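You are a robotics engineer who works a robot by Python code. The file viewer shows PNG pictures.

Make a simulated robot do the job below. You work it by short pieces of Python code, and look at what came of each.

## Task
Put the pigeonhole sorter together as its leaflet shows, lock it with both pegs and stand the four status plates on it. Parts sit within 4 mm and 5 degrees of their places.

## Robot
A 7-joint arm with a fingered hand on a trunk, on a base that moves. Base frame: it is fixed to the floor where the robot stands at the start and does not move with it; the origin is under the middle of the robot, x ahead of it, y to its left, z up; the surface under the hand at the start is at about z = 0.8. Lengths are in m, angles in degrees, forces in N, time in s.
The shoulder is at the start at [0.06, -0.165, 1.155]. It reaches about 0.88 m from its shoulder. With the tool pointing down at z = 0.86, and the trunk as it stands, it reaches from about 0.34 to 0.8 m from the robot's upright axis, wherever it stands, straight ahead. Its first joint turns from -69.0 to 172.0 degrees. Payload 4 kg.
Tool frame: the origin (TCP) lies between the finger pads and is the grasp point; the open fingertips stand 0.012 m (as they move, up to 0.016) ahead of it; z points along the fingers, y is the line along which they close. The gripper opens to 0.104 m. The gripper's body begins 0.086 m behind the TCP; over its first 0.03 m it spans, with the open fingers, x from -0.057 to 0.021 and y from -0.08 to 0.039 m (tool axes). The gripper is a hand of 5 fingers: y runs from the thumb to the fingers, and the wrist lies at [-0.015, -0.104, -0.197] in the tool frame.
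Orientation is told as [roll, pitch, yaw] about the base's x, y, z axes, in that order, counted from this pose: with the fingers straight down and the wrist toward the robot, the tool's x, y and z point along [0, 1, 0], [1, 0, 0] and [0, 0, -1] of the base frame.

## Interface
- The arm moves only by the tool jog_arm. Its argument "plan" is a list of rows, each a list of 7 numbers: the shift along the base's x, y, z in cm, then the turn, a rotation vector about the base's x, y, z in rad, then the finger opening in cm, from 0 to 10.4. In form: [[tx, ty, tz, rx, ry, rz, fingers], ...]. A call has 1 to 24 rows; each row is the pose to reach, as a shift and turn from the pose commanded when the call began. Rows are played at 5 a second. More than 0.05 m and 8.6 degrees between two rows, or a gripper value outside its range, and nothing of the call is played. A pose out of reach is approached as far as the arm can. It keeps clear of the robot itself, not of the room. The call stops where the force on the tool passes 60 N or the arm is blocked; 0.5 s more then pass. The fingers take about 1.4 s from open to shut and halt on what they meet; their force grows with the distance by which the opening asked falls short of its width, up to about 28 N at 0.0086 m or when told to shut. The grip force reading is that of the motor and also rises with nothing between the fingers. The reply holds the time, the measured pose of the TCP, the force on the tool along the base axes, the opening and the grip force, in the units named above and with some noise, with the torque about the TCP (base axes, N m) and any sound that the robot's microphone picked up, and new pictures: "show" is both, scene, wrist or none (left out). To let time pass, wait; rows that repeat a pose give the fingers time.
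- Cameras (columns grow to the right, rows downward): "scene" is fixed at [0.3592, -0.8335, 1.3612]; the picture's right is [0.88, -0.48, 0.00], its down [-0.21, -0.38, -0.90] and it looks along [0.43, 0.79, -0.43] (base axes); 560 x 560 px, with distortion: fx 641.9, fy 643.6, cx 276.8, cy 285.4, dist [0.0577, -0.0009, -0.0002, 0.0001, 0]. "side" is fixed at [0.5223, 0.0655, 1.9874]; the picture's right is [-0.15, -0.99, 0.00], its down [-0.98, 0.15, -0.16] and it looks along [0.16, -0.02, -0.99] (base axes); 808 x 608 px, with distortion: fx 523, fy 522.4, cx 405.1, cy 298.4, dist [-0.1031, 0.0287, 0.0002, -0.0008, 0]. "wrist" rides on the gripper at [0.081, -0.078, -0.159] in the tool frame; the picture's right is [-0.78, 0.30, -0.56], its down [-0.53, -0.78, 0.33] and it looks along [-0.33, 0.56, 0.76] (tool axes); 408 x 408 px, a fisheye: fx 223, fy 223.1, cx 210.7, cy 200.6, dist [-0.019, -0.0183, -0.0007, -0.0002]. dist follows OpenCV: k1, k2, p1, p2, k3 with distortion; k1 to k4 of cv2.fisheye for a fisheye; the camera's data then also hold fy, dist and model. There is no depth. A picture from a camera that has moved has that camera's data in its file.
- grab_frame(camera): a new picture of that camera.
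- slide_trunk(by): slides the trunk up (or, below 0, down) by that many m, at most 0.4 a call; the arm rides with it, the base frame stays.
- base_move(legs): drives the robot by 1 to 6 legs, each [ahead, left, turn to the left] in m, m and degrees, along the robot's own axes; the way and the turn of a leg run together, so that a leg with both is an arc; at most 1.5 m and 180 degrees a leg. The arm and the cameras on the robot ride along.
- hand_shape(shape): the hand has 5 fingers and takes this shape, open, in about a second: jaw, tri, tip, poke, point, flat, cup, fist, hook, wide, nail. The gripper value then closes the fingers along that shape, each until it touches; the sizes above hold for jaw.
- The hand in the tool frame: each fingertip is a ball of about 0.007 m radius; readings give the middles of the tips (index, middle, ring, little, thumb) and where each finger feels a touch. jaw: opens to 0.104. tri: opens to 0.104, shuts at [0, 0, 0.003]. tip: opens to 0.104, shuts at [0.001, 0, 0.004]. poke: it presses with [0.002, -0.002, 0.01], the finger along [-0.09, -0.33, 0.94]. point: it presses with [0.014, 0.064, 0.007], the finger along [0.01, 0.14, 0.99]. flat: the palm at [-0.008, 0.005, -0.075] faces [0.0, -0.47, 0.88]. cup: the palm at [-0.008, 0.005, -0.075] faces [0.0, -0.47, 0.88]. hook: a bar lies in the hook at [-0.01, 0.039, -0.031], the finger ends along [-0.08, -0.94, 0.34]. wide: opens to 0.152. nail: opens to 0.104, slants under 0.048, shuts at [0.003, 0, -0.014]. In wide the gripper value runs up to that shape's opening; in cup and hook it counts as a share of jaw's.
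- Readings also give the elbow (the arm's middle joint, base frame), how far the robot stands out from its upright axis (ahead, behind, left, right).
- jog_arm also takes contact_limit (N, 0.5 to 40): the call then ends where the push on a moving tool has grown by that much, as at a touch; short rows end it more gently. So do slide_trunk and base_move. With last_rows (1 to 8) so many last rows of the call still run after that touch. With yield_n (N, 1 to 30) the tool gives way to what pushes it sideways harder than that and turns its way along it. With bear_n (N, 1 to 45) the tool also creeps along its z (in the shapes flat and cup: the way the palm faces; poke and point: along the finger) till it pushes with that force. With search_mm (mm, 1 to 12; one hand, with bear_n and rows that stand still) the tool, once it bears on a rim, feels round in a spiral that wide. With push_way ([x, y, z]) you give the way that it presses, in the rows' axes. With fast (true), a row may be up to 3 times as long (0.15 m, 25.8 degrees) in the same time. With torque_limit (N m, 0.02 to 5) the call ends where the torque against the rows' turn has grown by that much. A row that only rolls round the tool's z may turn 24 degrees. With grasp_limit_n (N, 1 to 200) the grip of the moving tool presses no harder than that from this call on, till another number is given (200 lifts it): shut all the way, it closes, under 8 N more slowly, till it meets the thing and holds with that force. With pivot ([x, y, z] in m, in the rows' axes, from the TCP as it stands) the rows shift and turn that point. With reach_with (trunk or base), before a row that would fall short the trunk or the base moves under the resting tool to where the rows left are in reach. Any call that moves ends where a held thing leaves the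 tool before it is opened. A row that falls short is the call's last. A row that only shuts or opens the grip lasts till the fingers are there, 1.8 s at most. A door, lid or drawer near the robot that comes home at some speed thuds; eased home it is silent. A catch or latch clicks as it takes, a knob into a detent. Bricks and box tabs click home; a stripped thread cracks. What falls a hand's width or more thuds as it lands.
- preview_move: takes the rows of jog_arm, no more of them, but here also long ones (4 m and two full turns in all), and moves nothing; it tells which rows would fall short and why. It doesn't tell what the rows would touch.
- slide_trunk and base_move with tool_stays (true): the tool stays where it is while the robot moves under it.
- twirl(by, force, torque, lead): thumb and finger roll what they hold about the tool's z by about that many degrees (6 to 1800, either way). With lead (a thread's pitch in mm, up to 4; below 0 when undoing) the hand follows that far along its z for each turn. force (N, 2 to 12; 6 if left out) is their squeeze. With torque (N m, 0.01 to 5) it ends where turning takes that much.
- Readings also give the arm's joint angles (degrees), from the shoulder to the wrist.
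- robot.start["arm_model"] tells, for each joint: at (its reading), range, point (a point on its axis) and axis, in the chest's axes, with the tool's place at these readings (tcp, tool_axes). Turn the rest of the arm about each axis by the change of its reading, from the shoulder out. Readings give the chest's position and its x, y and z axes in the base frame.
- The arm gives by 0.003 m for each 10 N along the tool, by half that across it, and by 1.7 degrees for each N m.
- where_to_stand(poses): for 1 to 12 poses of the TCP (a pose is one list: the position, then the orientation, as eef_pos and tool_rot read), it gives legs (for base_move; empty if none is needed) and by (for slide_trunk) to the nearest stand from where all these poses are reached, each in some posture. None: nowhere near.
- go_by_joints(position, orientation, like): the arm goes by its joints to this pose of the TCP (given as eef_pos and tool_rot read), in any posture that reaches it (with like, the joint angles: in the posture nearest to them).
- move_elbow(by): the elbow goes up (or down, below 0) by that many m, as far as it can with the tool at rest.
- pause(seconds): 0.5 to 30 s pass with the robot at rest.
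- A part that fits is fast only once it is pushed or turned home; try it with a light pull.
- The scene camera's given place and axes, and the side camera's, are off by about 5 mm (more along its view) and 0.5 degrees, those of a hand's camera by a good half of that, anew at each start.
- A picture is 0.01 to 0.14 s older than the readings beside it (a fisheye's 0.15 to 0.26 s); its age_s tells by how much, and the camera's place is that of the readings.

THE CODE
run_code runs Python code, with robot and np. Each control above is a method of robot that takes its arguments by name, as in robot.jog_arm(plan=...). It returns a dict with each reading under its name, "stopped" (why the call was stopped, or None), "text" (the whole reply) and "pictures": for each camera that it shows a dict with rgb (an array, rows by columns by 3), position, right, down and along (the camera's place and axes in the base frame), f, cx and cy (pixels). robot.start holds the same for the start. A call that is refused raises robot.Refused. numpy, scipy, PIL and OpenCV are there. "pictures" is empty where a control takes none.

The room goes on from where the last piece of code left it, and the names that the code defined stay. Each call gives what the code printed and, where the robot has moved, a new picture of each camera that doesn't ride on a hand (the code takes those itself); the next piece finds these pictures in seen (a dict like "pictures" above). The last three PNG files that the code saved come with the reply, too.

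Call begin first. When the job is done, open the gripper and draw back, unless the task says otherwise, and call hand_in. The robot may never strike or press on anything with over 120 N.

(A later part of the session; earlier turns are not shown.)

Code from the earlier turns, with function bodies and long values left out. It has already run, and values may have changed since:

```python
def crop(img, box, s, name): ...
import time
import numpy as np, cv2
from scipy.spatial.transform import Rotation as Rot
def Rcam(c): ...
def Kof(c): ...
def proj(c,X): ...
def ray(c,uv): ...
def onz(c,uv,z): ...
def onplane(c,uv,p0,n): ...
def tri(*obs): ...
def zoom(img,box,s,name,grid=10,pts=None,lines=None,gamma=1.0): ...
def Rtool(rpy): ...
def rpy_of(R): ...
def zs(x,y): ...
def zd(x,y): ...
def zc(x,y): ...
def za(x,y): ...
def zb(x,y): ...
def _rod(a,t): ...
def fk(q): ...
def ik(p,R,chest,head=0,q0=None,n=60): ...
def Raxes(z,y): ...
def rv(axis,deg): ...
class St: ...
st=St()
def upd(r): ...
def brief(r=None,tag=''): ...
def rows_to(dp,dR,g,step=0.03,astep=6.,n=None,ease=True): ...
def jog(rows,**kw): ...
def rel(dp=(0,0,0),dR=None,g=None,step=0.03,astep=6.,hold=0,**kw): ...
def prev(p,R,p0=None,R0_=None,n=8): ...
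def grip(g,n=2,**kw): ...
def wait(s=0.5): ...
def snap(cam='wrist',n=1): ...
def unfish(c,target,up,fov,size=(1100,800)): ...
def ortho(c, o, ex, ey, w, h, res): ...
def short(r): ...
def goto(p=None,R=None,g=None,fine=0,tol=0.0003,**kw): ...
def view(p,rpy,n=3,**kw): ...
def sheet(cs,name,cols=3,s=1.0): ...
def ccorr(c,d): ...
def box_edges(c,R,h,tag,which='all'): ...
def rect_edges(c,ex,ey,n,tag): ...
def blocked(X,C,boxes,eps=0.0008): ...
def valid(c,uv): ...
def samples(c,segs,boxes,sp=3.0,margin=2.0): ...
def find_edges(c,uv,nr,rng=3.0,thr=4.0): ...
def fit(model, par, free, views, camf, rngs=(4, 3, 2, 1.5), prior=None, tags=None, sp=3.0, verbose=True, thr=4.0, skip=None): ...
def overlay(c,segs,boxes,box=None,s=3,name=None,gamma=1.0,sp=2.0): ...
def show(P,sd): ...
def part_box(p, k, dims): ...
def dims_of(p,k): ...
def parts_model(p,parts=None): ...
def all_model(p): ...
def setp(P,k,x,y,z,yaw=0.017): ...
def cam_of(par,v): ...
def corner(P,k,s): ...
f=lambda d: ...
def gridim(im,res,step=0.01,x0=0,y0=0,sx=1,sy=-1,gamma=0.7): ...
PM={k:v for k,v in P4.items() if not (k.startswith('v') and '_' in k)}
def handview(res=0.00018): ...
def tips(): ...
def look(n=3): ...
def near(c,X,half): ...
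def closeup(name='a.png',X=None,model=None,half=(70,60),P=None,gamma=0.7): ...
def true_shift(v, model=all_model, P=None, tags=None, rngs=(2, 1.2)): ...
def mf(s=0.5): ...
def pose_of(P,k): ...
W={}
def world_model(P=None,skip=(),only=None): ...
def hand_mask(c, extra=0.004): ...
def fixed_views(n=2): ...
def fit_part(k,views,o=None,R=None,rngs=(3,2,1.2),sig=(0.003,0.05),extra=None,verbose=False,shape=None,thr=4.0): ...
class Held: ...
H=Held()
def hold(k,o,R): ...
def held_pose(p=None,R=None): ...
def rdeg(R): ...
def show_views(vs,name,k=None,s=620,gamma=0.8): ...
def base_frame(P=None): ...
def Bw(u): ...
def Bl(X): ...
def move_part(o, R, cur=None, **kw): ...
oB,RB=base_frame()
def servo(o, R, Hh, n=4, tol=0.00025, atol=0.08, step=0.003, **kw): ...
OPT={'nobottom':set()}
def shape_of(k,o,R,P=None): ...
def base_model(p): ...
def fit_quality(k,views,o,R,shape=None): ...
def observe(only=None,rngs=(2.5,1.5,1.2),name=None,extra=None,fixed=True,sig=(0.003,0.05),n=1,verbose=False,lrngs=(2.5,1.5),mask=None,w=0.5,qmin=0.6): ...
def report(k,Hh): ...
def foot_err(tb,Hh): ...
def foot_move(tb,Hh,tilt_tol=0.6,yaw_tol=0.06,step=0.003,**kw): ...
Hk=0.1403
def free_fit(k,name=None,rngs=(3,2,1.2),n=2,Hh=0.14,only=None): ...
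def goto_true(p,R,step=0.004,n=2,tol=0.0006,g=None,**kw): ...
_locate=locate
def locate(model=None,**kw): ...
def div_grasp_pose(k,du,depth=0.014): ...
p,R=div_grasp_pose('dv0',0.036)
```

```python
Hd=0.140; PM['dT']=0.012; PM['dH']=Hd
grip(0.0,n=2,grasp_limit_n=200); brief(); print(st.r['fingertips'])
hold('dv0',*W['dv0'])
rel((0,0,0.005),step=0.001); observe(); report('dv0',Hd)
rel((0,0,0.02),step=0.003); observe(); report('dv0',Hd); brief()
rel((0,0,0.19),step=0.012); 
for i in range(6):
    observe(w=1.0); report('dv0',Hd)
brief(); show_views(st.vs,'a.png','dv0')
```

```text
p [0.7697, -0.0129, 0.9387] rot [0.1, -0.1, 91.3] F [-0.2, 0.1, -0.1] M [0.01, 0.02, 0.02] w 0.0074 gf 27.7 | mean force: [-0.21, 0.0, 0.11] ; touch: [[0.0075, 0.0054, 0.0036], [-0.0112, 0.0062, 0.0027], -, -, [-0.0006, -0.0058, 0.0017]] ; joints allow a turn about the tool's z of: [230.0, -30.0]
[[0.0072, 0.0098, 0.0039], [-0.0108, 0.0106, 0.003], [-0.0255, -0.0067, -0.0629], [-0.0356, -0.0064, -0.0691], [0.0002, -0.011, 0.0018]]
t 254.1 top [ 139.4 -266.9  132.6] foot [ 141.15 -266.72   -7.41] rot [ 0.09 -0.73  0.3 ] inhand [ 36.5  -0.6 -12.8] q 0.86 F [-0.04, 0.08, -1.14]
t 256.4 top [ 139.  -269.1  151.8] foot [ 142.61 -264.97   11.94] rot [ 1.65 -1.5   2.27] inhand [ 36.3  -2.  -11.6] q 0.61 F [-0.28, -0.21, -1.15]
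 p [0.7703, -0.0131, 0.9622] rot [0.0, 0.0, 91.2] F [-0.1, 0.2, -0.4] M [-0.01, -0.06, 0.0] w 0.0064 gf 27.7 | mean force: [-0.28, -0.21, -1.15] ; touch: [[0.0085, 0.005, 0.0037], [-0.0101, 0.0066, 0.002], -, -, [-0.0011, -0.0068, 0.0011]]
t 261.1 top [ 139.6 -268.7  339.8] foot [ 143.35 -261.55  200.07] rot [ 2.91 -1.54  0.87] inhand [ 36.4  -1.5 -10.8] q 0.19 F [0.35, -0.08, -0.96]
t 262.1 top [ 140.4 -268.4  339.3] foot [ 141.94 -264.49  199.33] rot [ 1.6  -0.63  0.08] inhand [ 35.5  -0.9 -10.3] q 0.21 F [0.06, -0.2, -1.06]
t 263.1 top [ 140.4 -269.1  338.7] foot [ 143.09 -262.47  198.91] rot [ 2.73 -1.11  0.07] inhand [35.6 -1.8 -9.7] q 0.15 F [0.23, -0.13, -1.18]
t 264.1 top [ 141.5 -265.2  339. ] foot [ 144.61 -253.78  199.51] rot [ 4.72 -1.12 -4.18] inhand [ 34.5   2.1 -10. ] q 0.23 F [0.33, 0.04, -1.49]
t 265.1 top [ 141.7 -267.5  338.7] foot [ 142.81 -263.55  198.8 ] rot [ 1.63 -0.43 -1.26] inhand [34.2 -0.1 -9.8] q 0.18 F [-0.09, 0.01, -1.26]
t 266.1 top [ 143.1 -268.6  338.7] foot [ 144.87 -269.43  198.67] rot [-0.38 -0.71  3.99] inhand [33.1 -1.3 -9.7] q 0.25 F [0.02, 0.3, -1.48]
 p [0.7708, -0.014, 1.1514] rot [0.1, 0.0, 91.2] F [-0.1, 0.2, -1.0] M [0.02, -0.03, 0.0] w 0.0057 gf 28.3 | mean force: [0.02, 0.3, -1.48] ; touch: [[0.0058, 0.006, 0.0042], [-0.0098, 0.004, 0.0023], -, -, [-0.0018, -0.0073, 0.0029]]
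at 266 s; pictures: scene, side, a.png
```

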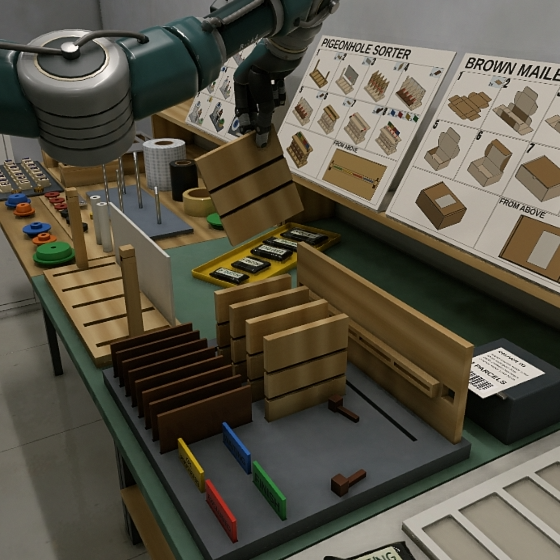

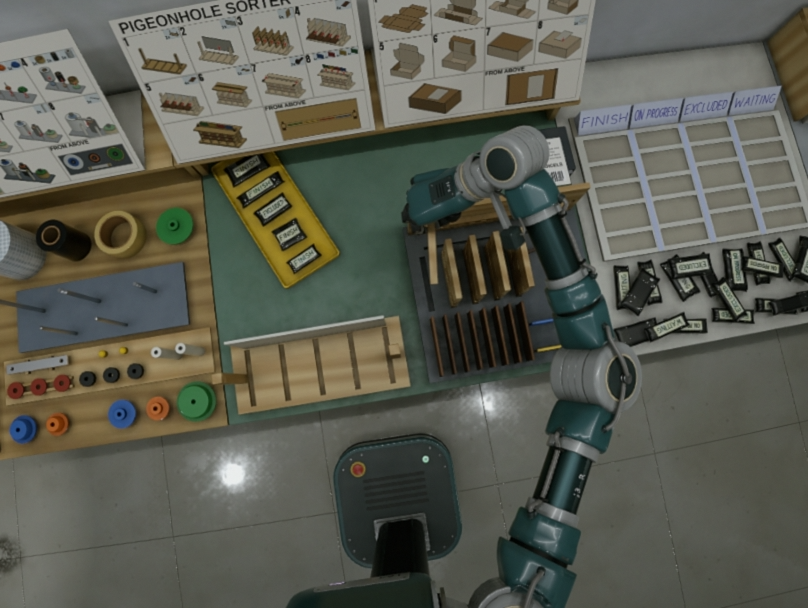

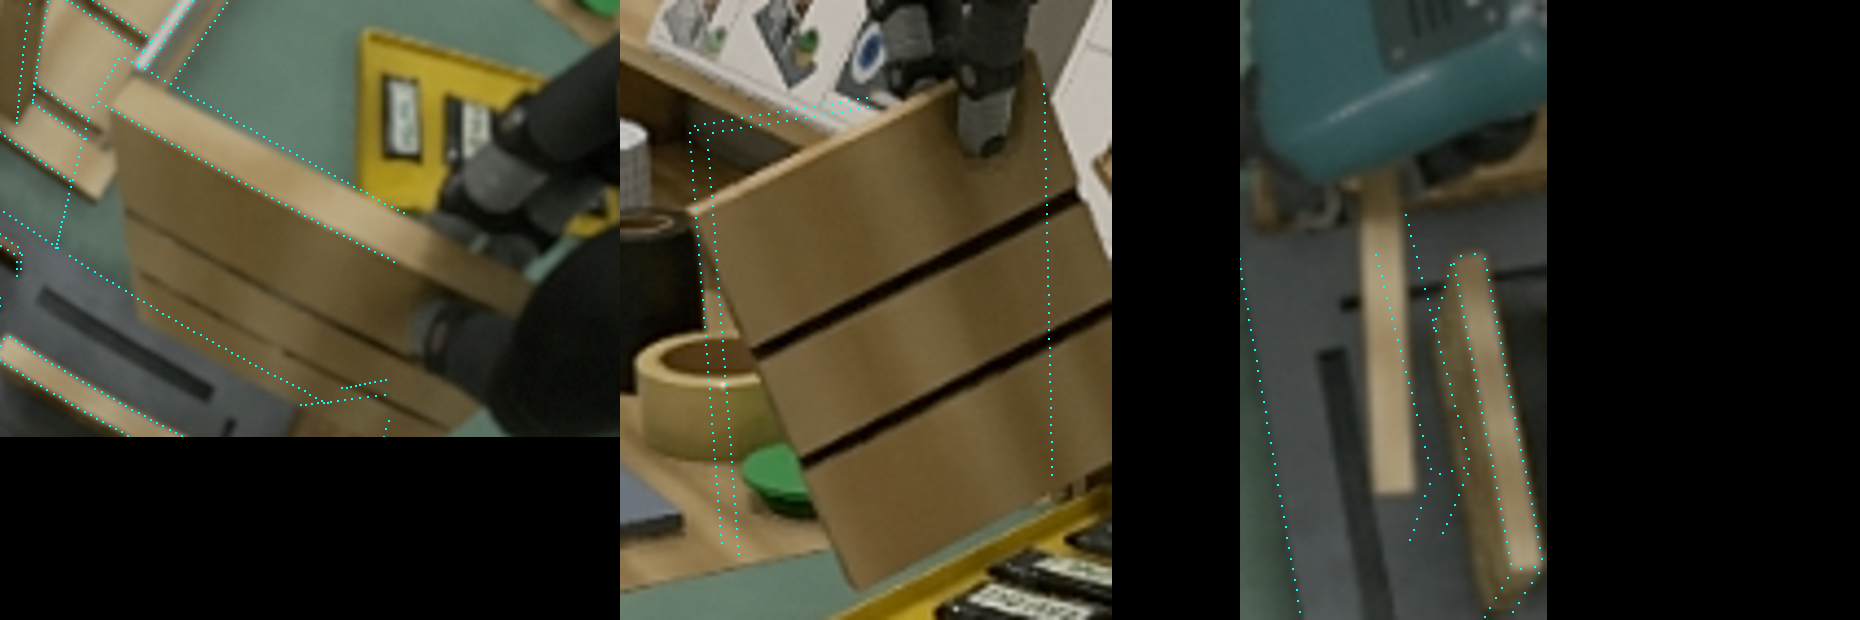

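```python
PM.update(dg1a=0.0465,dg1b=0.0525,dg2a=0.088,dg2b=0.094)
def shape_of(k,o,R,P=None):
    P=P or PM
    h=np.array(dims_of(P,k))/2; c=o-R[:,2]*h[2]
    segs=box_edges(c,R,h,k,'t' if k=='rk' else ('tv' if k in OPT['nobottom'] else 'tvb')); boxes=[(c,R,h)]
    if k.startswith('dv') and OPT.get('grooves'):
        for s in (-1,1):
            for z in OPT['grooves']:
                m=o+s*h[1]*R[:,1]-P[z]*R[:,2]; segs.append((m-R[:,0]*h[0],m+R[:,0]*h[0],s*R[:,1],s*R[:,1],k+'g'))
    return segs,boxes
def edge_score(k,views,o,R,rng=3.0):
    s,b=shape_of(k,o,R,PM); tot=0;good=0
    for v in views:
        c=cam_of(PM,v); I,T,uv,nr=samples(c,s,b,6.0)
        if len(I)==0: continue
        off,g,ok=find_edges(c,uv,nr,rng,5.0); tot+=len(I); good+=(ok*np.exp(-0.5*(off/(rng/2.5))**2)*np.clip(g/12,0,1)).sum()
    return good/max(tot,1)
def search_pose(k,vs,o0,R0_,piv,ax=(-8,8,4),ay=(-25,25,2.5),az=(-8,8,2),top=4,**kw):
    cands=[]
    for a in np.arange(ax[0],ax[1]+.01,ax[2]):
        for b in np.arange(ay[0],ay[1]+.01,ay[2]):
            for c_ in np.arange(az[0],az[1]+.01,az[2]):
                dR=st.tR@rv((0,0,1),c_)@rv((1,0,0),a)@rv((0,1,0),b)@st.tR.T; oo=piv+dR@(o0-piv)
                cands.append((edge_score(k,vs[:2],oo,dR@R0_),oo,dR@R0_,(a,b,c_)))
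    cands.sort(key=lambda x:-x[0]); best=(-1,)
    for sc_,oo,RR,ang_ in cands[:top]:
        o2,R2=fit_part(k,vs,oo,RR,rngs=(5,3,2,1.2),**kw); q2=fit_quality(k,vs,o2,R2)
        if q2>best[0]: best=(q2,o2,R2)
    return best
OPT['nobottom'].discard('dv0')
vs=st.vs
o0=st.tp+RB@np.array([-0.036,0,0.013]); t0=time.time()
q,o,R=search_pose('dv0',vs,o0,RB,st.tp-[0,0,0.003],ay=(-25,-5,2.5)); print(q,time.time()-t0)
W['dv0']=(o,R); hold('dv0',o,R); st.q=q; report('dv0',Hd); print('tcp in part',R.T@(st.tp-o))
show_views(vs,'a.png','dv0')
```

```text
0.6466431095406361 7.952366352081299
t 266.1 top [ 141.  -263.7  327. ] foot [ 186.69 -278.47  195.5 ] rot [ -5.32 -19.34  -5.  ] inhand [35.2  3.5  2. ] q 0.65 F [0.02, 0.3, -1.48]
tcp in part [ 0.0339 -0.0001 -0.0101]
at 266 s; pictures: a.png
```

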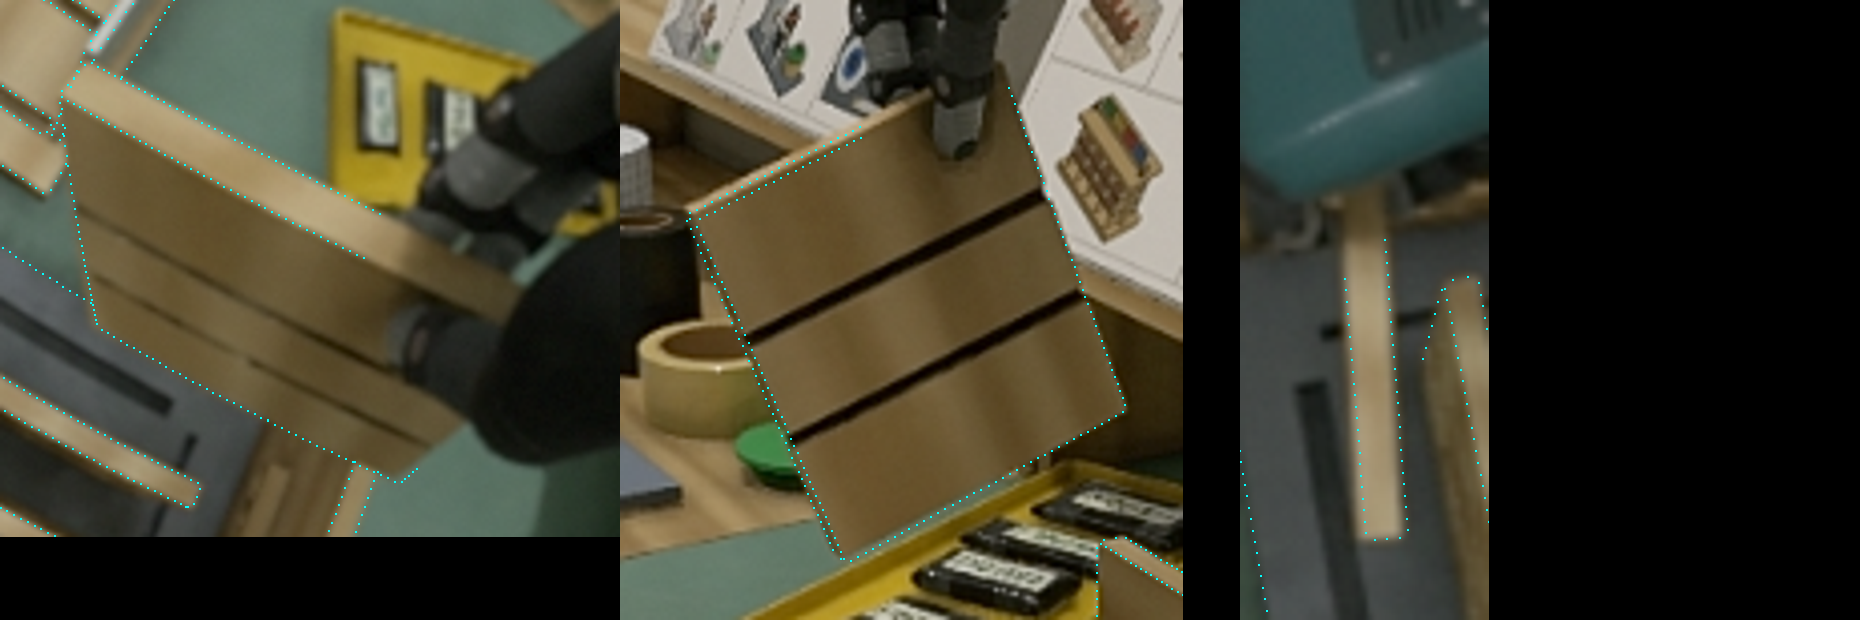

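```python
def inpart(): o,R=W[H.k]; return np.round(R.T@(st.tp-o)*1000,1)
for i in range(3):
    observe(w=0.7,rngs=(4,2.5,1.5),qmin=0.5); report('dv0',Hd); print(inpart(),st.r['fingertips'])
```

```text
t 266.8 top [ 138.6 -264.1  329.7] foot [ 179.46 -276.73  196.36] rot [ -4.39 -17.25  -5.61] inhand [37.3  3.2 -0.6] q 0.81 F [-0.27, 0.2, -1.45]
[ 35.5   0.9 -11.8] [[0.0059, 0.0084, 0.0036], [-0.0054, 0.0085, 0.002], [-0.0245, -0.0038, -0.0649], [-0.0375, -0.0058, -0.0711], [0.0013, -0.0122, 0.0033]]
t 267.5 top [ 139.7 -264.   329.6] foot [ 182.08 -276.42  196.74] rot [ -4.23 -17.92  -5.99] inhand [36.2  3.3 -0.6] q 0.83 F [0.13, 0.13, -1.13]
[ 34.4   0.8 -11.8] [[0.0054, 0.0101, 0.0042], [-0.0093, 0.0081, 0.0033], [-0.0245, -0.0038, -0.0649], [-0.0375, -0.0058, -0.0711], [0.0007, -0.0124, 0.002]]
t 268.2 top [ 139.  -267.2  328.2] foot [ 181.2  -274.11  194.94] rot [ -2.83 -17.57  -0.21] inhand [36.9  0.1  0.8] q 0.65 F [0.09, 0.07, -1.13]
[ 35.4   0.3 -10.4] [[0.0119, 0.0074, 0.003], [-0.0085, 0.0093, 0.0025], [-0.0245, -0.0038, -0.0649], [-0.0375, -0.0058, -0.0711], [-0.0026, -0.0119, 0.0019]]
at 268 s; pictures: scene, side
```

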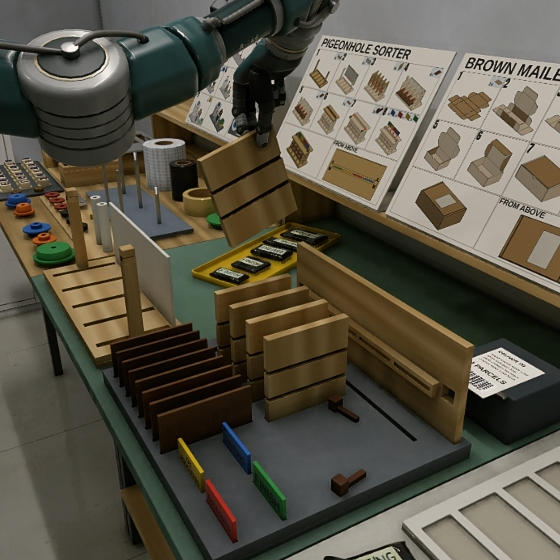

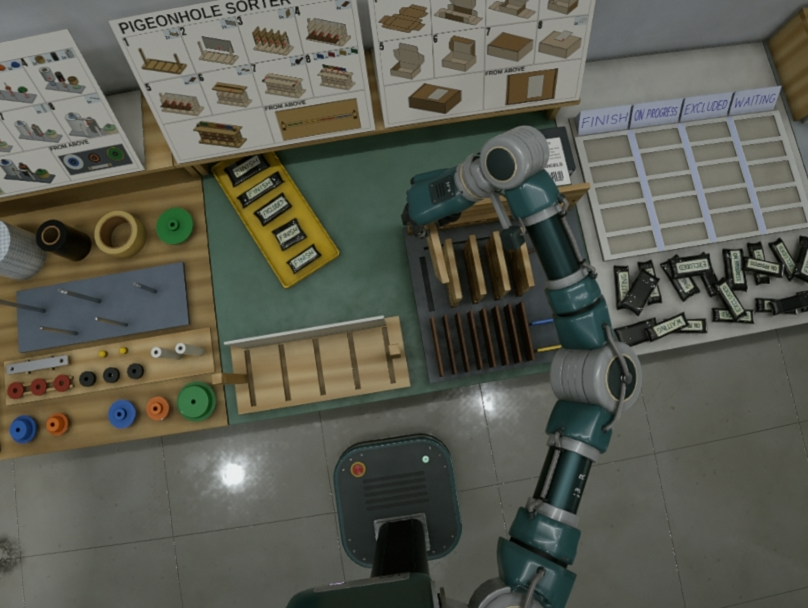

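```python
grip(0.0,n=1,grasp_limit_n=10); brief()
for i in range(5):
    observe(w=0.7,rngs=(4,2.5,1.5),qmin=0.5); report('dv0',Hd); print(inpart(),st.r['grip_force'],st.r['grip_width'],np.array(st.r['fingertips'])[[0,1,4]].ravel())
```

```text
p [0.7708, -0.014, 1.1514] rot [0.0, 0.0, 91.2] F [0.9, 0.1, -1.8] M [0.0, -0.02, 0.0] w 0.0064 gf 12.0 | mean force: [0.15, 0.15, -1.46] ; touch: [[0.0091, 0.006, 0.004], [-0.0088, 0.0059, 0.0029], -, -, [-0.0017, -0.0061, 0.0034]] ; joints allow a turn about the tool's z of: [230.0, -40.0]
t 269.6 top [ 139.2 -267.5  327.9] foot [ 185.59 -278.57  196.33] rot [ -4.63 -19.38   0.09] inhand [36.7 -0.2  1.1] q 0.87 F [-0.17, 0.01, -1.35]
[ 35.    0.6 -11.1] 10.5 0.0064 [ 0.0095  0.01    0.0043 -0.009   0.0101  0.0038  0.     -0.0124  0.0024]
t 270.3 top [ 139.1 -267.9  327.9] foot [ 185.67 -277.38  196.25] rot [ -3.95 -19.46   0.07] inhand [36.8 -0.7  1.1] q 0.83 F [-0.21, 0.14, -1.36]
[ 35.1   0.9 -11.2] 10.1 0.0064 [ 0.0095  0.01    0.0043 -0.009   0.0101  0.0038  0.0005 -0.0134  0.0032]
t 271.0 top [ 139. -268.  328.] foot [ 185.59 -277.35  196.29] rot [ -3.92 -19.47   0.04] inhand [36.9 -0.7  1.1] q 0.84 F [-0.12, 0.46, -1.46]
[ 35.2   1.  -11.2] 10.6 0.0064 [ 0.0095  0.01    0.0043 -0.009   0.0101  0.0038  0.0005 -0.0134  0.0032]
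t 271.7 top [ 139.  -267.9  327.8] foot [ 185.58 -277.4   196.13] rot [ -3.96 -19.43  -0.01] inhand [36.8 -0.6  1.2] q 0.84 F [-0.2, 0.39, -1.51]
[ 35.1   1.  -11.1] 9.8 0.0072 [ 0.0095  0.01    0.0043 -0.009   0.0101  0.0038  0.0005 -0.0134  0.0032]
t 272.4 top [ 139.  -267.   328.5] foot [ 184.99 -276.73  196.6 ] rot [ -3.79 -19.24  -1.63] inhand [36.8  0.3  0.5] q 0.83 F [0.03, 0.25, -0.92]
[ 34.9   1.1 -11.6] 10.0 0.0079 [ 0.0095  0.01    0.0043 -0.01    0.01    0.003   0.0005 -0.0134  0.0032]
at 272 s; pictures: scene, side
```

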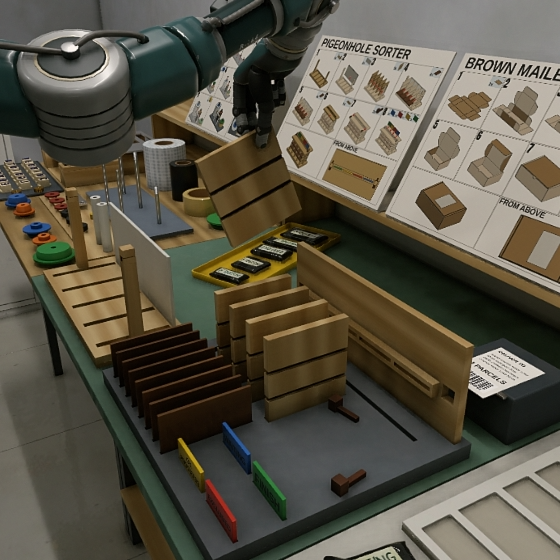

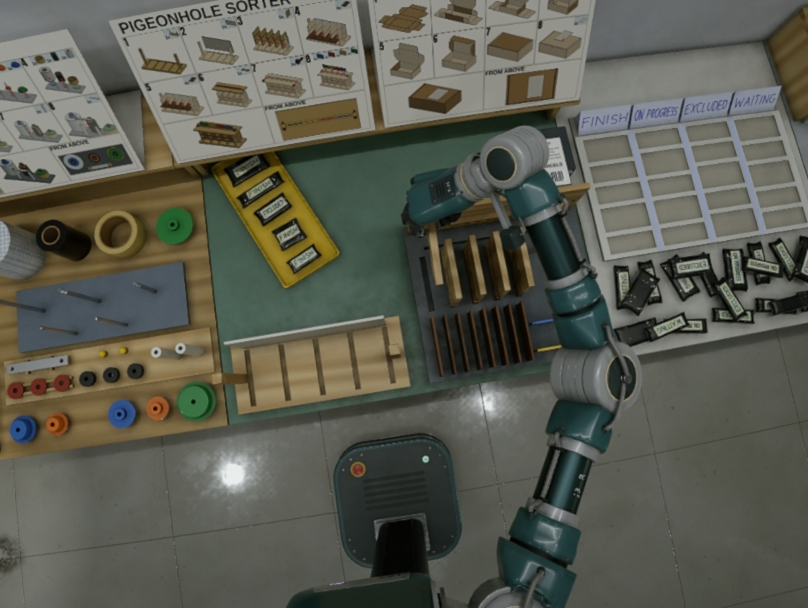

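```python
rel((0,0,0.015),step=0.008)
goto(Bw((0.015,0.10,0.345)),step=0.015); observe(rngs=(4,2.5,1.5),qmin=0.5); report('dv0',Hd); print(st.r['joint angles'])
move_part(Bw((-0.012,0.115,0.33)),RB,step=0.01,astep=2); print(st.r['joint angles'],st.r['tool_rot'])
for i in range(5):
    observe(w=0.7,rngs=(4,2.5,1.5),qmin=0.5); report('dv0',Hd); print(inpart(),st.r['grip_force'],st.r['grip_width'],np.array(st.r['fingertips'])[[0,1,4]].ravel())
show_views(st.vs,'a.png','dv0')
```

```text
t 280.1 top [-22.1  99.5 341.9] foot [ 28.66  91.65 211.68] rot [ -3.18 -21.27  -0.54] inhand [37.  -0.1  3.7] q 0.79 F [0.02, 0.26, -1.29]
[79.9, 7.6, -66.4, 90.5, 87.0, -75.8, -12.0]
[74.9, 1.2, -63.2, 70.6, 100.8, -80.4, -20.1] [21.3, -3.1, 91.3]
t 283.4 top [-11.  116.4 325.1] foot [ -8.35 114.45 185.13] rot [-0.84 -1.07  1.85] inhand [34.3  0.8  7.6] q 0.61 F [-0.11, -0.16, -1.07]
[34.6 -1.5 -6. ] 10.4 0.008 [ 0.0083  0.0092  0.0042 -0.0079  0.0092  0.0035  0.0005 -0.0134  0.0032]
t 284.1 top [-12.6 117.2 323.4] foot [ -2.69 115.19 183.8 ] rot [-0.84 -4.05  0.41] inhand [35.2  1.5  9.9] q 0.7 F [0.1, -0.16, -1.41]
[36.  -1.5 -6.2] 10.1 0.008 [ 0.0083  0.0092  0.0042 -0.0079  0.0092  0.0035  0.0005 -0.0134  0.0032]
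t 284.8 top [-14.3 116.8 322.8] foot [ -1.19 113.11 183.5 ] rot [-1.53 -5.38  0.61] inhand [36.6  1.1 11.1] q 0.71 F [0.08, -0.03, -1.38]
[37.7 -1.1 -6.5] 10.0 0.008 [ 0.0083  0.0092  0.0042 -0.0086  0.0093  0.0029 -0.0016 -0.0129  0.0031]
t 285.5 top [-15.  116.7 322.8] foot [ -0.75 112.45 183.56] rot [-1.77 -5.85  0.22] inhand [37.2  1.  11.3] q 0.71 F [0.05, 0.0, -1.43]
[38.3 -0.8 -6.9] 11.0 0.008 [ 0.0083  0.0092  0.0042 -0.0086  0.0093  0.0029 -0.0016 -0.0129  0.0031]
t 286.2 top [-15.2 116.7 322.8] foot [ -0.75 112.41 183.58] rot [-1.78 -5.92  0.2 ] inhand [37.3  1.  11.4] q 0.7 F [0.11, 0.31, -1.56]
[38.4 -0.8 -6.9] 10.1 0.008 [ 0.0083  0.0092  0.0042 -0.0086  0.0093  0.0029 -0.0016 -0.0129  0.0031]
at 286 s; pictures: scene, side, a.png
```

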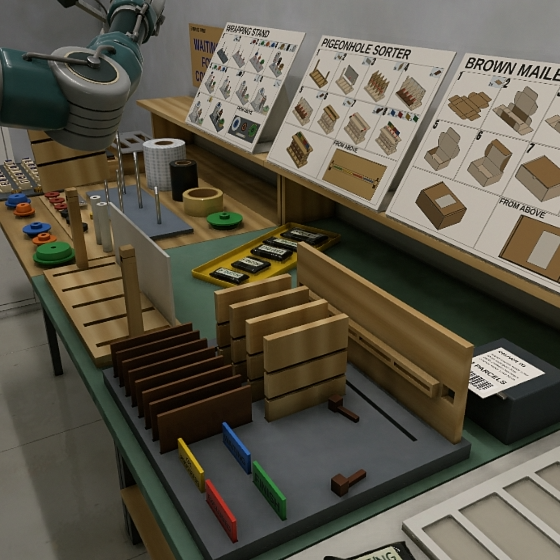

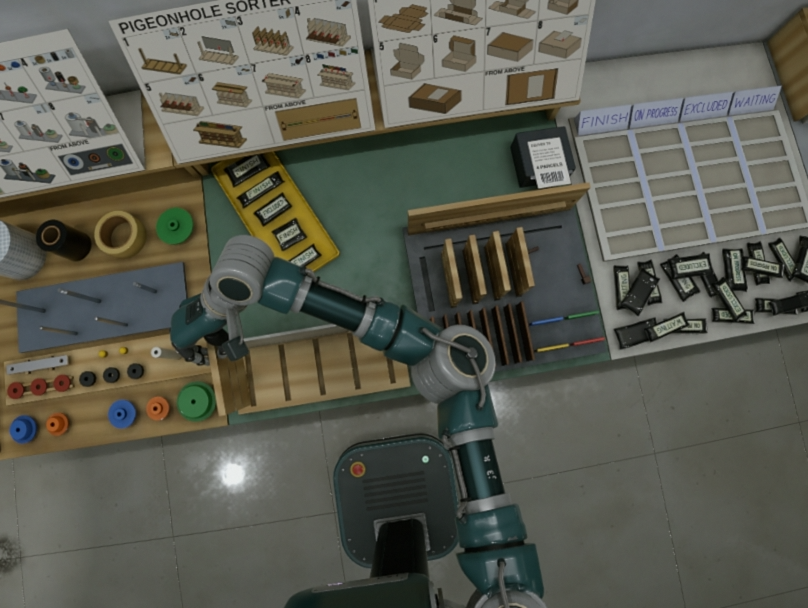

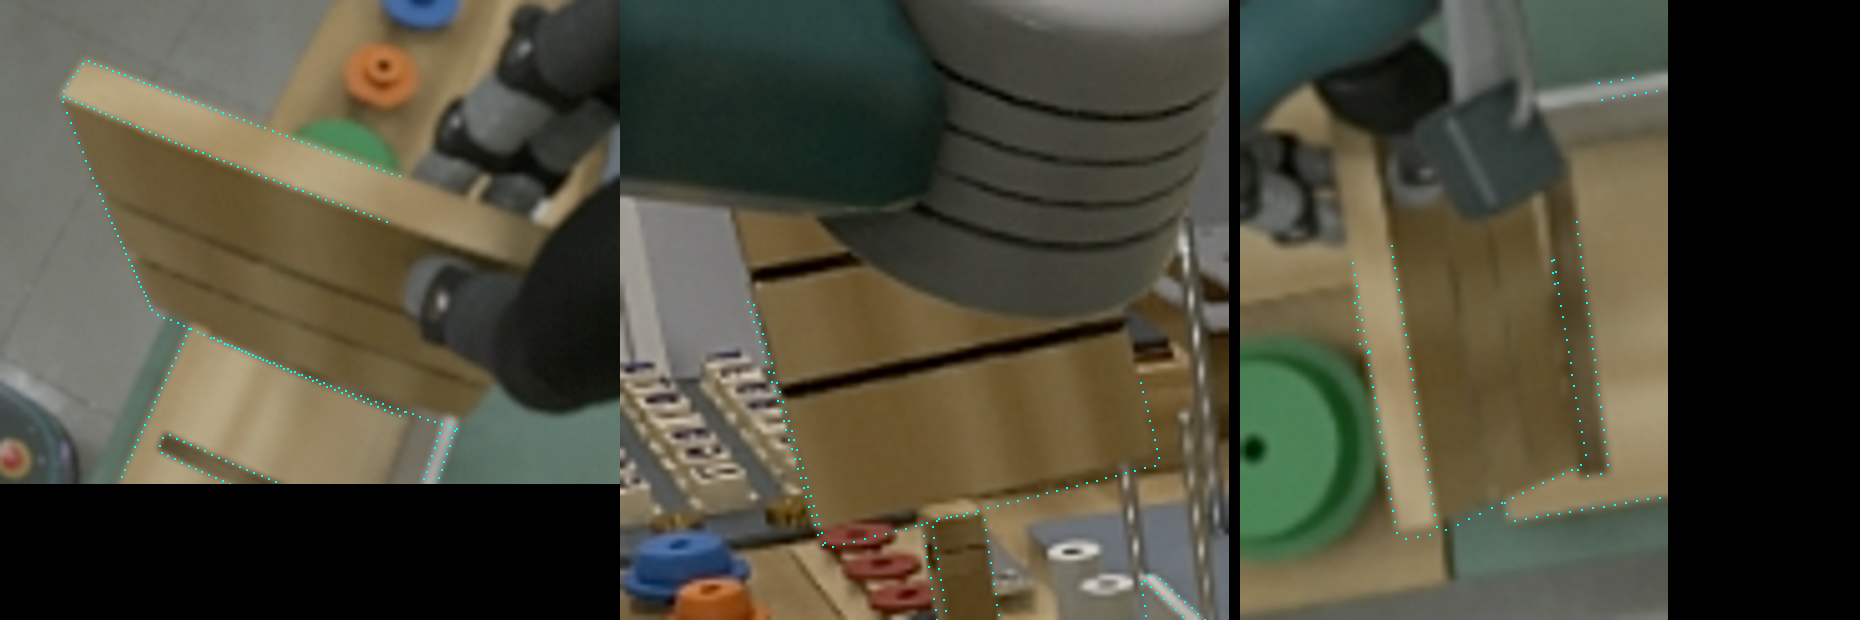

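```python
def corners(k=None):
    k=k or H.k; o,R=W[k]; L=PM['dL']/2
    return Bl(o+R@np.array([-L,0,-Hd])),Bl(o+R@np.array([L,0,-Hd]))
def rep2():
    o,R=W[H.k]; f,b=corners()
    print('t',st.r['t'],'front',np.round(f*1000,2),'rear',np.round(b*1000,2),'rot',rdeg(base_frame()[1].T@R),'tcp',inpart(),'q',round(st.q,2),'F',st.r.get('mean force'))
def corner_move(tc,tilt=None,**kw):
    o,R=W[H.k]; RB=base_frame()[1]; a=rdeg(RB.T@R); Rn=RB@rv((0,1,0),a[1] if tilt is None else tilt)
    return move_part(Bw(tc)-Rn@np.array([-PM['dL']/2,0,-Hd]),Rn,**kw)
corner_move((-0.068,0.078,0.17),step=0.01); 
corner_move((-0.068,0.078,0.02),step=0.012); print(st.r['joint angles'],st.r['elbow'])
observe(rngs=(4,2.5,1.5,1.2),qmin=0.5,name='a.png',verbose=True); rep2()
```

```text
[59.5, 8.0, -67.6, 71.8, 96.4, -72.0, -33.6] [0.4994, -0.0444, 1.1382]
med|res| per view [(111, 0.1), (55, 0.18), (42, 0.23)]
t 291.0 front [-68.66  79.12  23.82] rear [55.29 80.89 35.58] rot [ 1.19 -5.41  0.87] tcp [35.7  0.4 -9.9] q 0.78 F [-0.2, -0.04, -1.54]
at 291 s; pictures: scene, side, a.png
```

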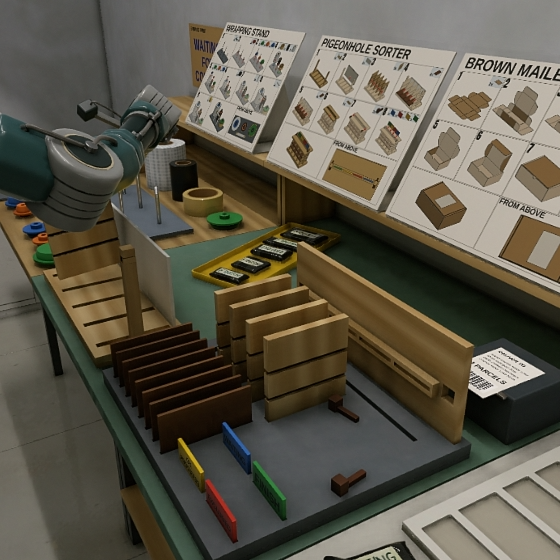

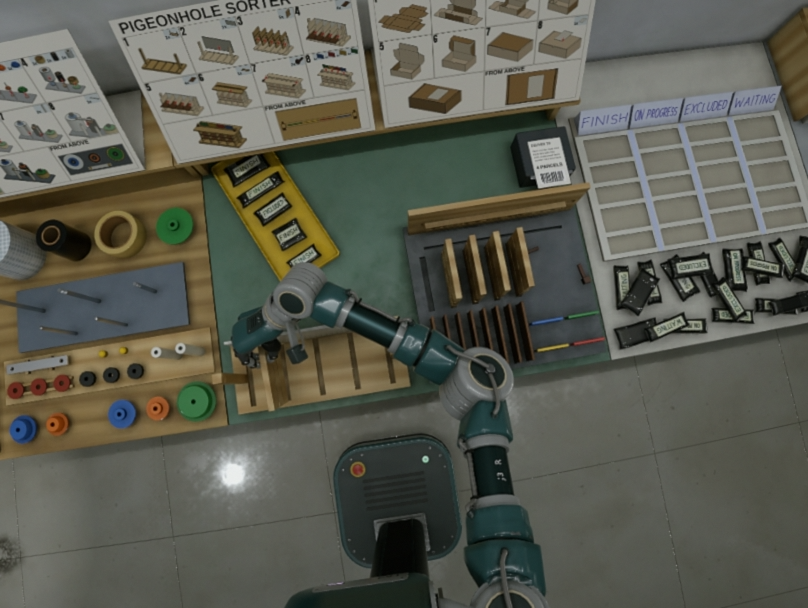

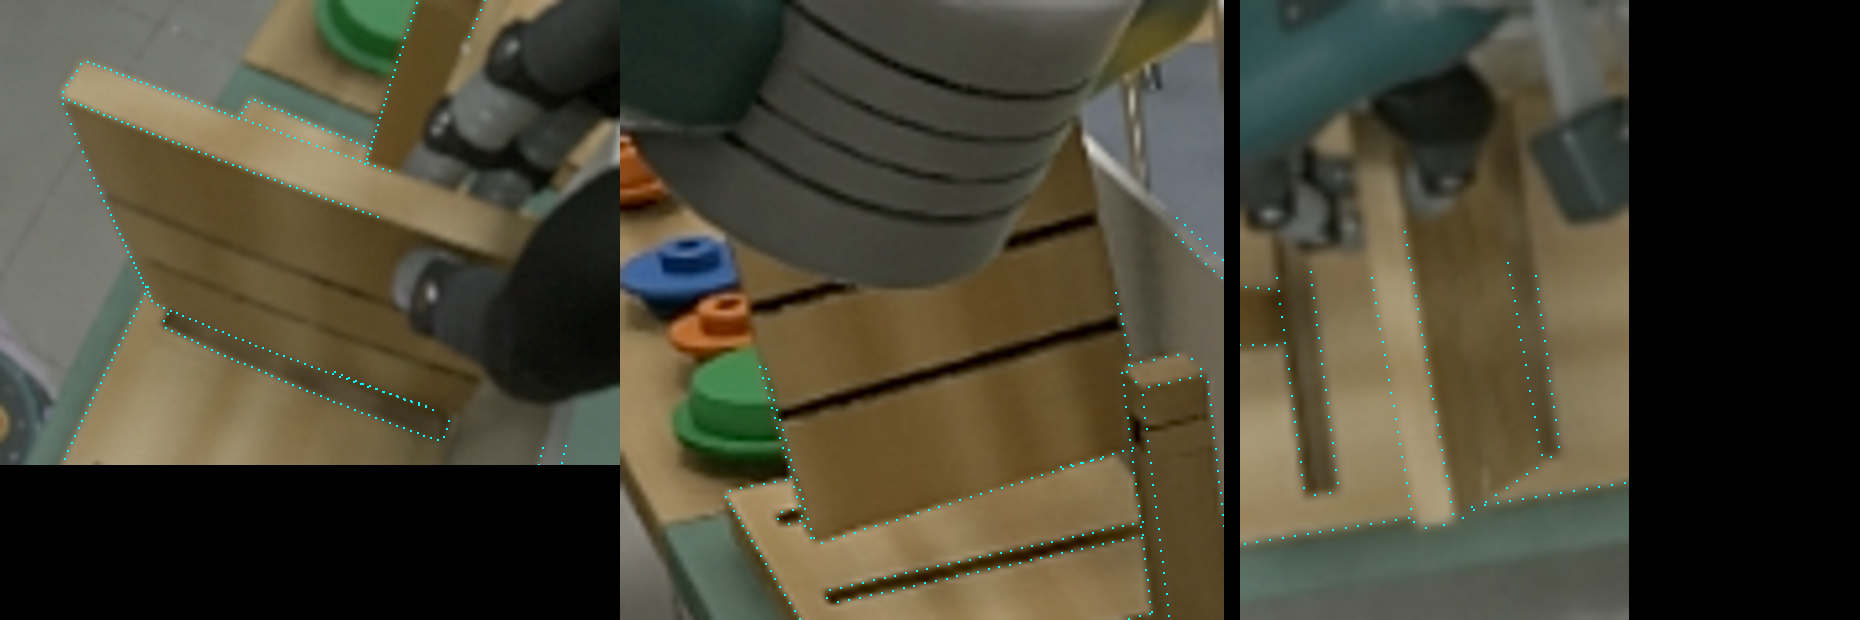

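```python
OPT['nobottom'].add('dv0')
tc=np.array((-0.0645,0.07804,0.004))
for i in range(6):
    corner_move(tc,step=0.004,hold=1); observe(); rep2(); f,b=corners()
    if abs(f[1]-tc[1])<0.0003 and abs(f[0]-tc[0])<0.001 and abs(b[1]-tc[1])<0.001: break
else: raise RuntimeError('not aligned')
rel((0,0,-0.008),step=0.0008,contact_limit=3); brief(); observe(name='a.png'); rep2()
```

```text
t 293.0 front [-64.59  79.1    6.88] rear [59.44 79.18 17.98] rot [ 0.53 -5.11  0.06] tcp [ 35.    0.6 -10.4] q 0.82 F [-0.3, -0.14, -0.84]
t 294.1 front [-63.32  78.28   4.19] rear [60.7  78.49 15.47] rot [ 0.13 -5.2   0.1 ] tcp [ 35.    0.6 -10.5] q 0.85 F [0.31, 0.27, -1.14]
t 295.5 front [-64.99  77.61   2.78] rear [59.03 77.77 13.96] rot [ 0.14 -5.15  0.08] tcp [ 34.8   0.7 -10.5] q 0.85 F [0.38, -0.15, -1.13]
t 296.6 front [-64.21  78.05   3.44] rear [59.81 78.18 14.63] rot [ 0.07 -5.16  0.07] tcp [ 34.9   0.6 -10.3] q 0.85 F [0.17, 0.53, -1.19]
 p [0.6081, 0.329, 0.9568] rot [21.4, -3.3, 90.3] F [0.5, -0.4, -1.1] M [-0.01, -0.03, 0.02] w 0.0079 gf 10.4 | touch: [[0.0085, 0.0049, 0.0038], [-0.008, 0.0053, 0.0033], -, -, [-0.001, -0.0075, 0.0033]] ; joints allow a turn about the tool's z of: [160.0, -50.0]
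t 299.3 front [-64.47  78.73  -4.47] rear [59.51 79.85  7.04] rot [ 0.71 -5.3   0.55] tcp [ 35.    0.6 -10.2] q 0.85 F [0.63, 0.0, -1.29]
at 299 s; pictures: scene, side, a.png
```

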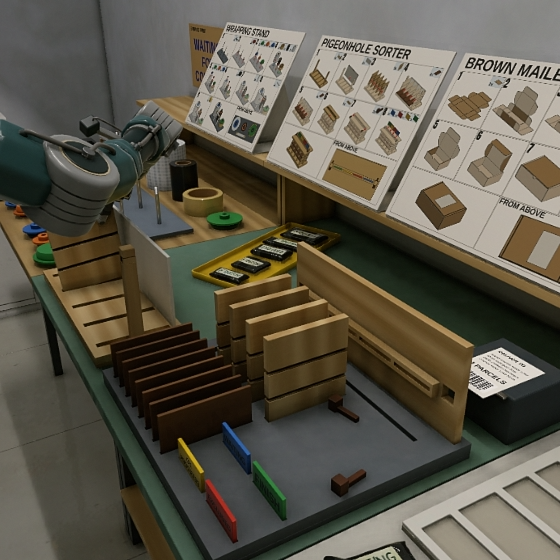

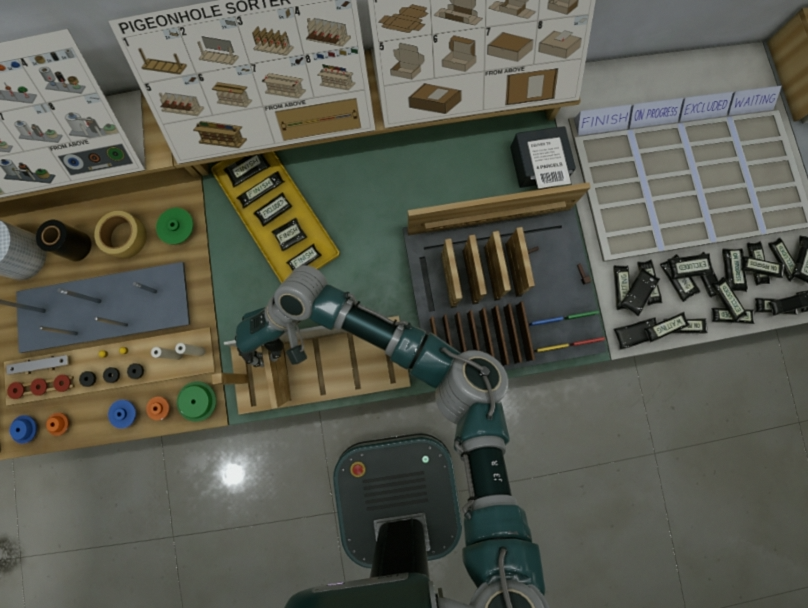

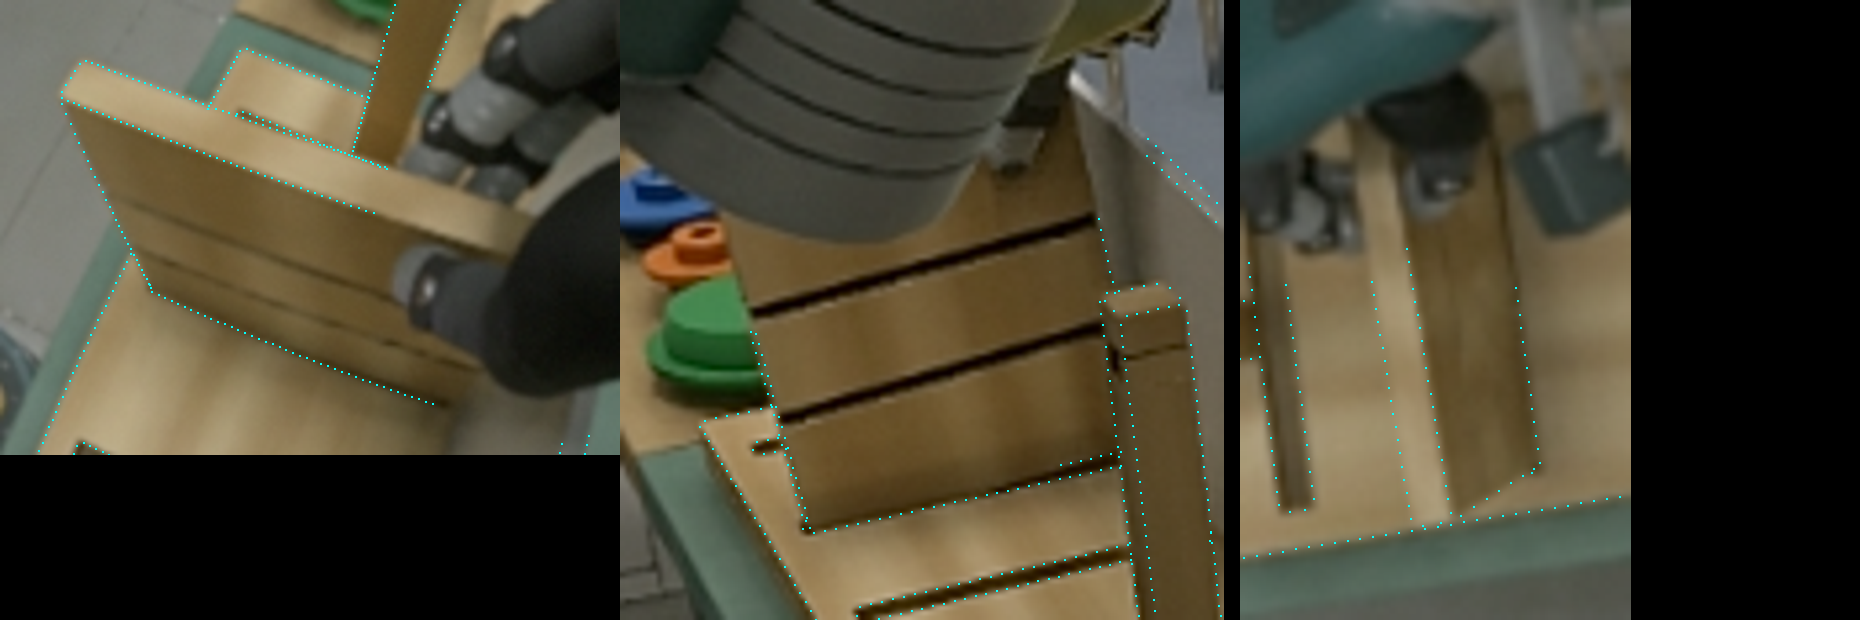

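```python
corner_move((-0.0664,0.07804,-0.006),tilt=-3.5,step=0.001,astep=0.4,hold=1); observe(); rep2()
corner_move((-0.0664,0.07804,-0.006),tilt=-1.5,step=0.001,astep=0.3,contact_limit=4); brief(); observe(); rep2()
```

```text
t 301.3 front [-63.03  78.94  -6.9 ] rear [61.08 79.1   3.25] rot [ 0.47 -4.68  0.09] tcp [ 34.9   0.5 -10.4] q 0.85 F [0.0, 0.02, -1.01]
 p [0.6134, 0.3301, 0.95] rot [24.8, -2.0, 89.4] F [-0.4, 0.1, 0.9] M [-0.01, -0.04, 0.0] w 0.008 gf 10.7 | touch: [[0.0075, 0.005, 0.0041], [-0.0085, 0.0044, 0.0029], -, -, [-0.0001, -0.0073, 0.0033]] ; joints allow a turn about the tool's z of: [150.0, -40.0] ; stopped in row 8: the force on the tool changed by as much as was asked; the commanded pose now lies on the row's line, as far along as the tool got
t 304.0 front [-62.69  79.73  -7.65] rear [61.51 79.5   1.4 ] rot [ 0.23 -4.16 -0.09] tcp [ 34.9   0.5 -11. ] q 0.72 F [-0.67, -0.32, 0.76]
at 304 s; pictures: scene, side
```

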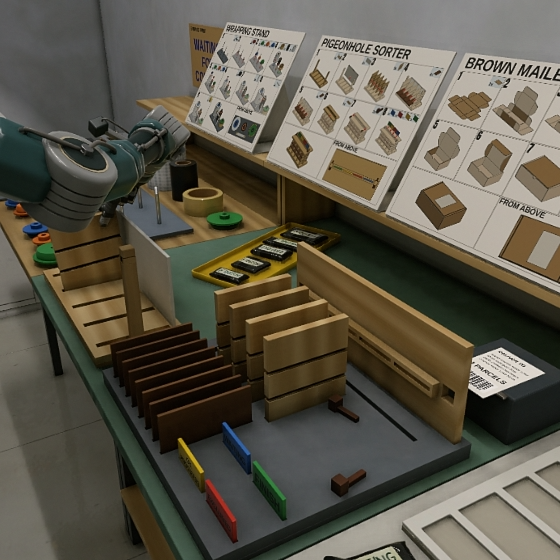

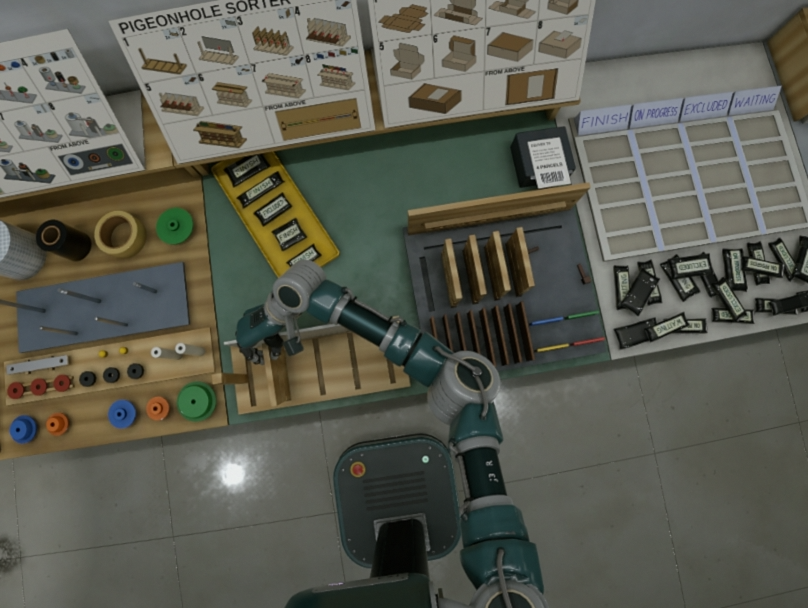

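```python
rel((0,0,0.0025),step=0.001); observe(); rep2()
for i in range(3):
    f,b=corners(); d=np.array([-0.0664-f[0],0.0783-(f[1]+b[1])/2,0])
    if abs(d[0])<0.0004: break
    rel(base_frame()[1]@d,step=0.001,hold=1); observe(); rep2()
show_views(st.vs,'a.png','dv0')
```

```text
t 305.6 front [-62.09  79.16  -5.55] rear [62.07 78.76  3.92] rot [ 0.36 -4.36 -0.17] tcp [ 34.8   0.7 -11.1] q 0.84 F [-0.12, 0.63, -1.4]
t 307.3 front [-63.13  79.28  -7.16] rear [60.82 78.79  4.78] rot [ 0.76 -5.5  -0.19] tcp [ 34.8   0.8 -11.1] q 0.87 F [-0.14, 0.09, -1.14]
t 308.9 front [-63.2   79.22  -8.97] rear [60.46 78.82  5.64] rot [ 1.09 -6.74 -0.12] tcp [ 35.1   0.7 -11.1] q 0.91 F [-0.25, 0.12, -1.75]
t 310.5 front [-65.54  79.13 -10.4 ] rear [57.98 78.72  5.42] rot [ 1.18 -7.3  -0.12] tcp [ 35.2   0.7 -11. ] q 0.91 F [-0.17, -0.1, -1.69]
at 311 s; pictures: scene, side, a.png
```

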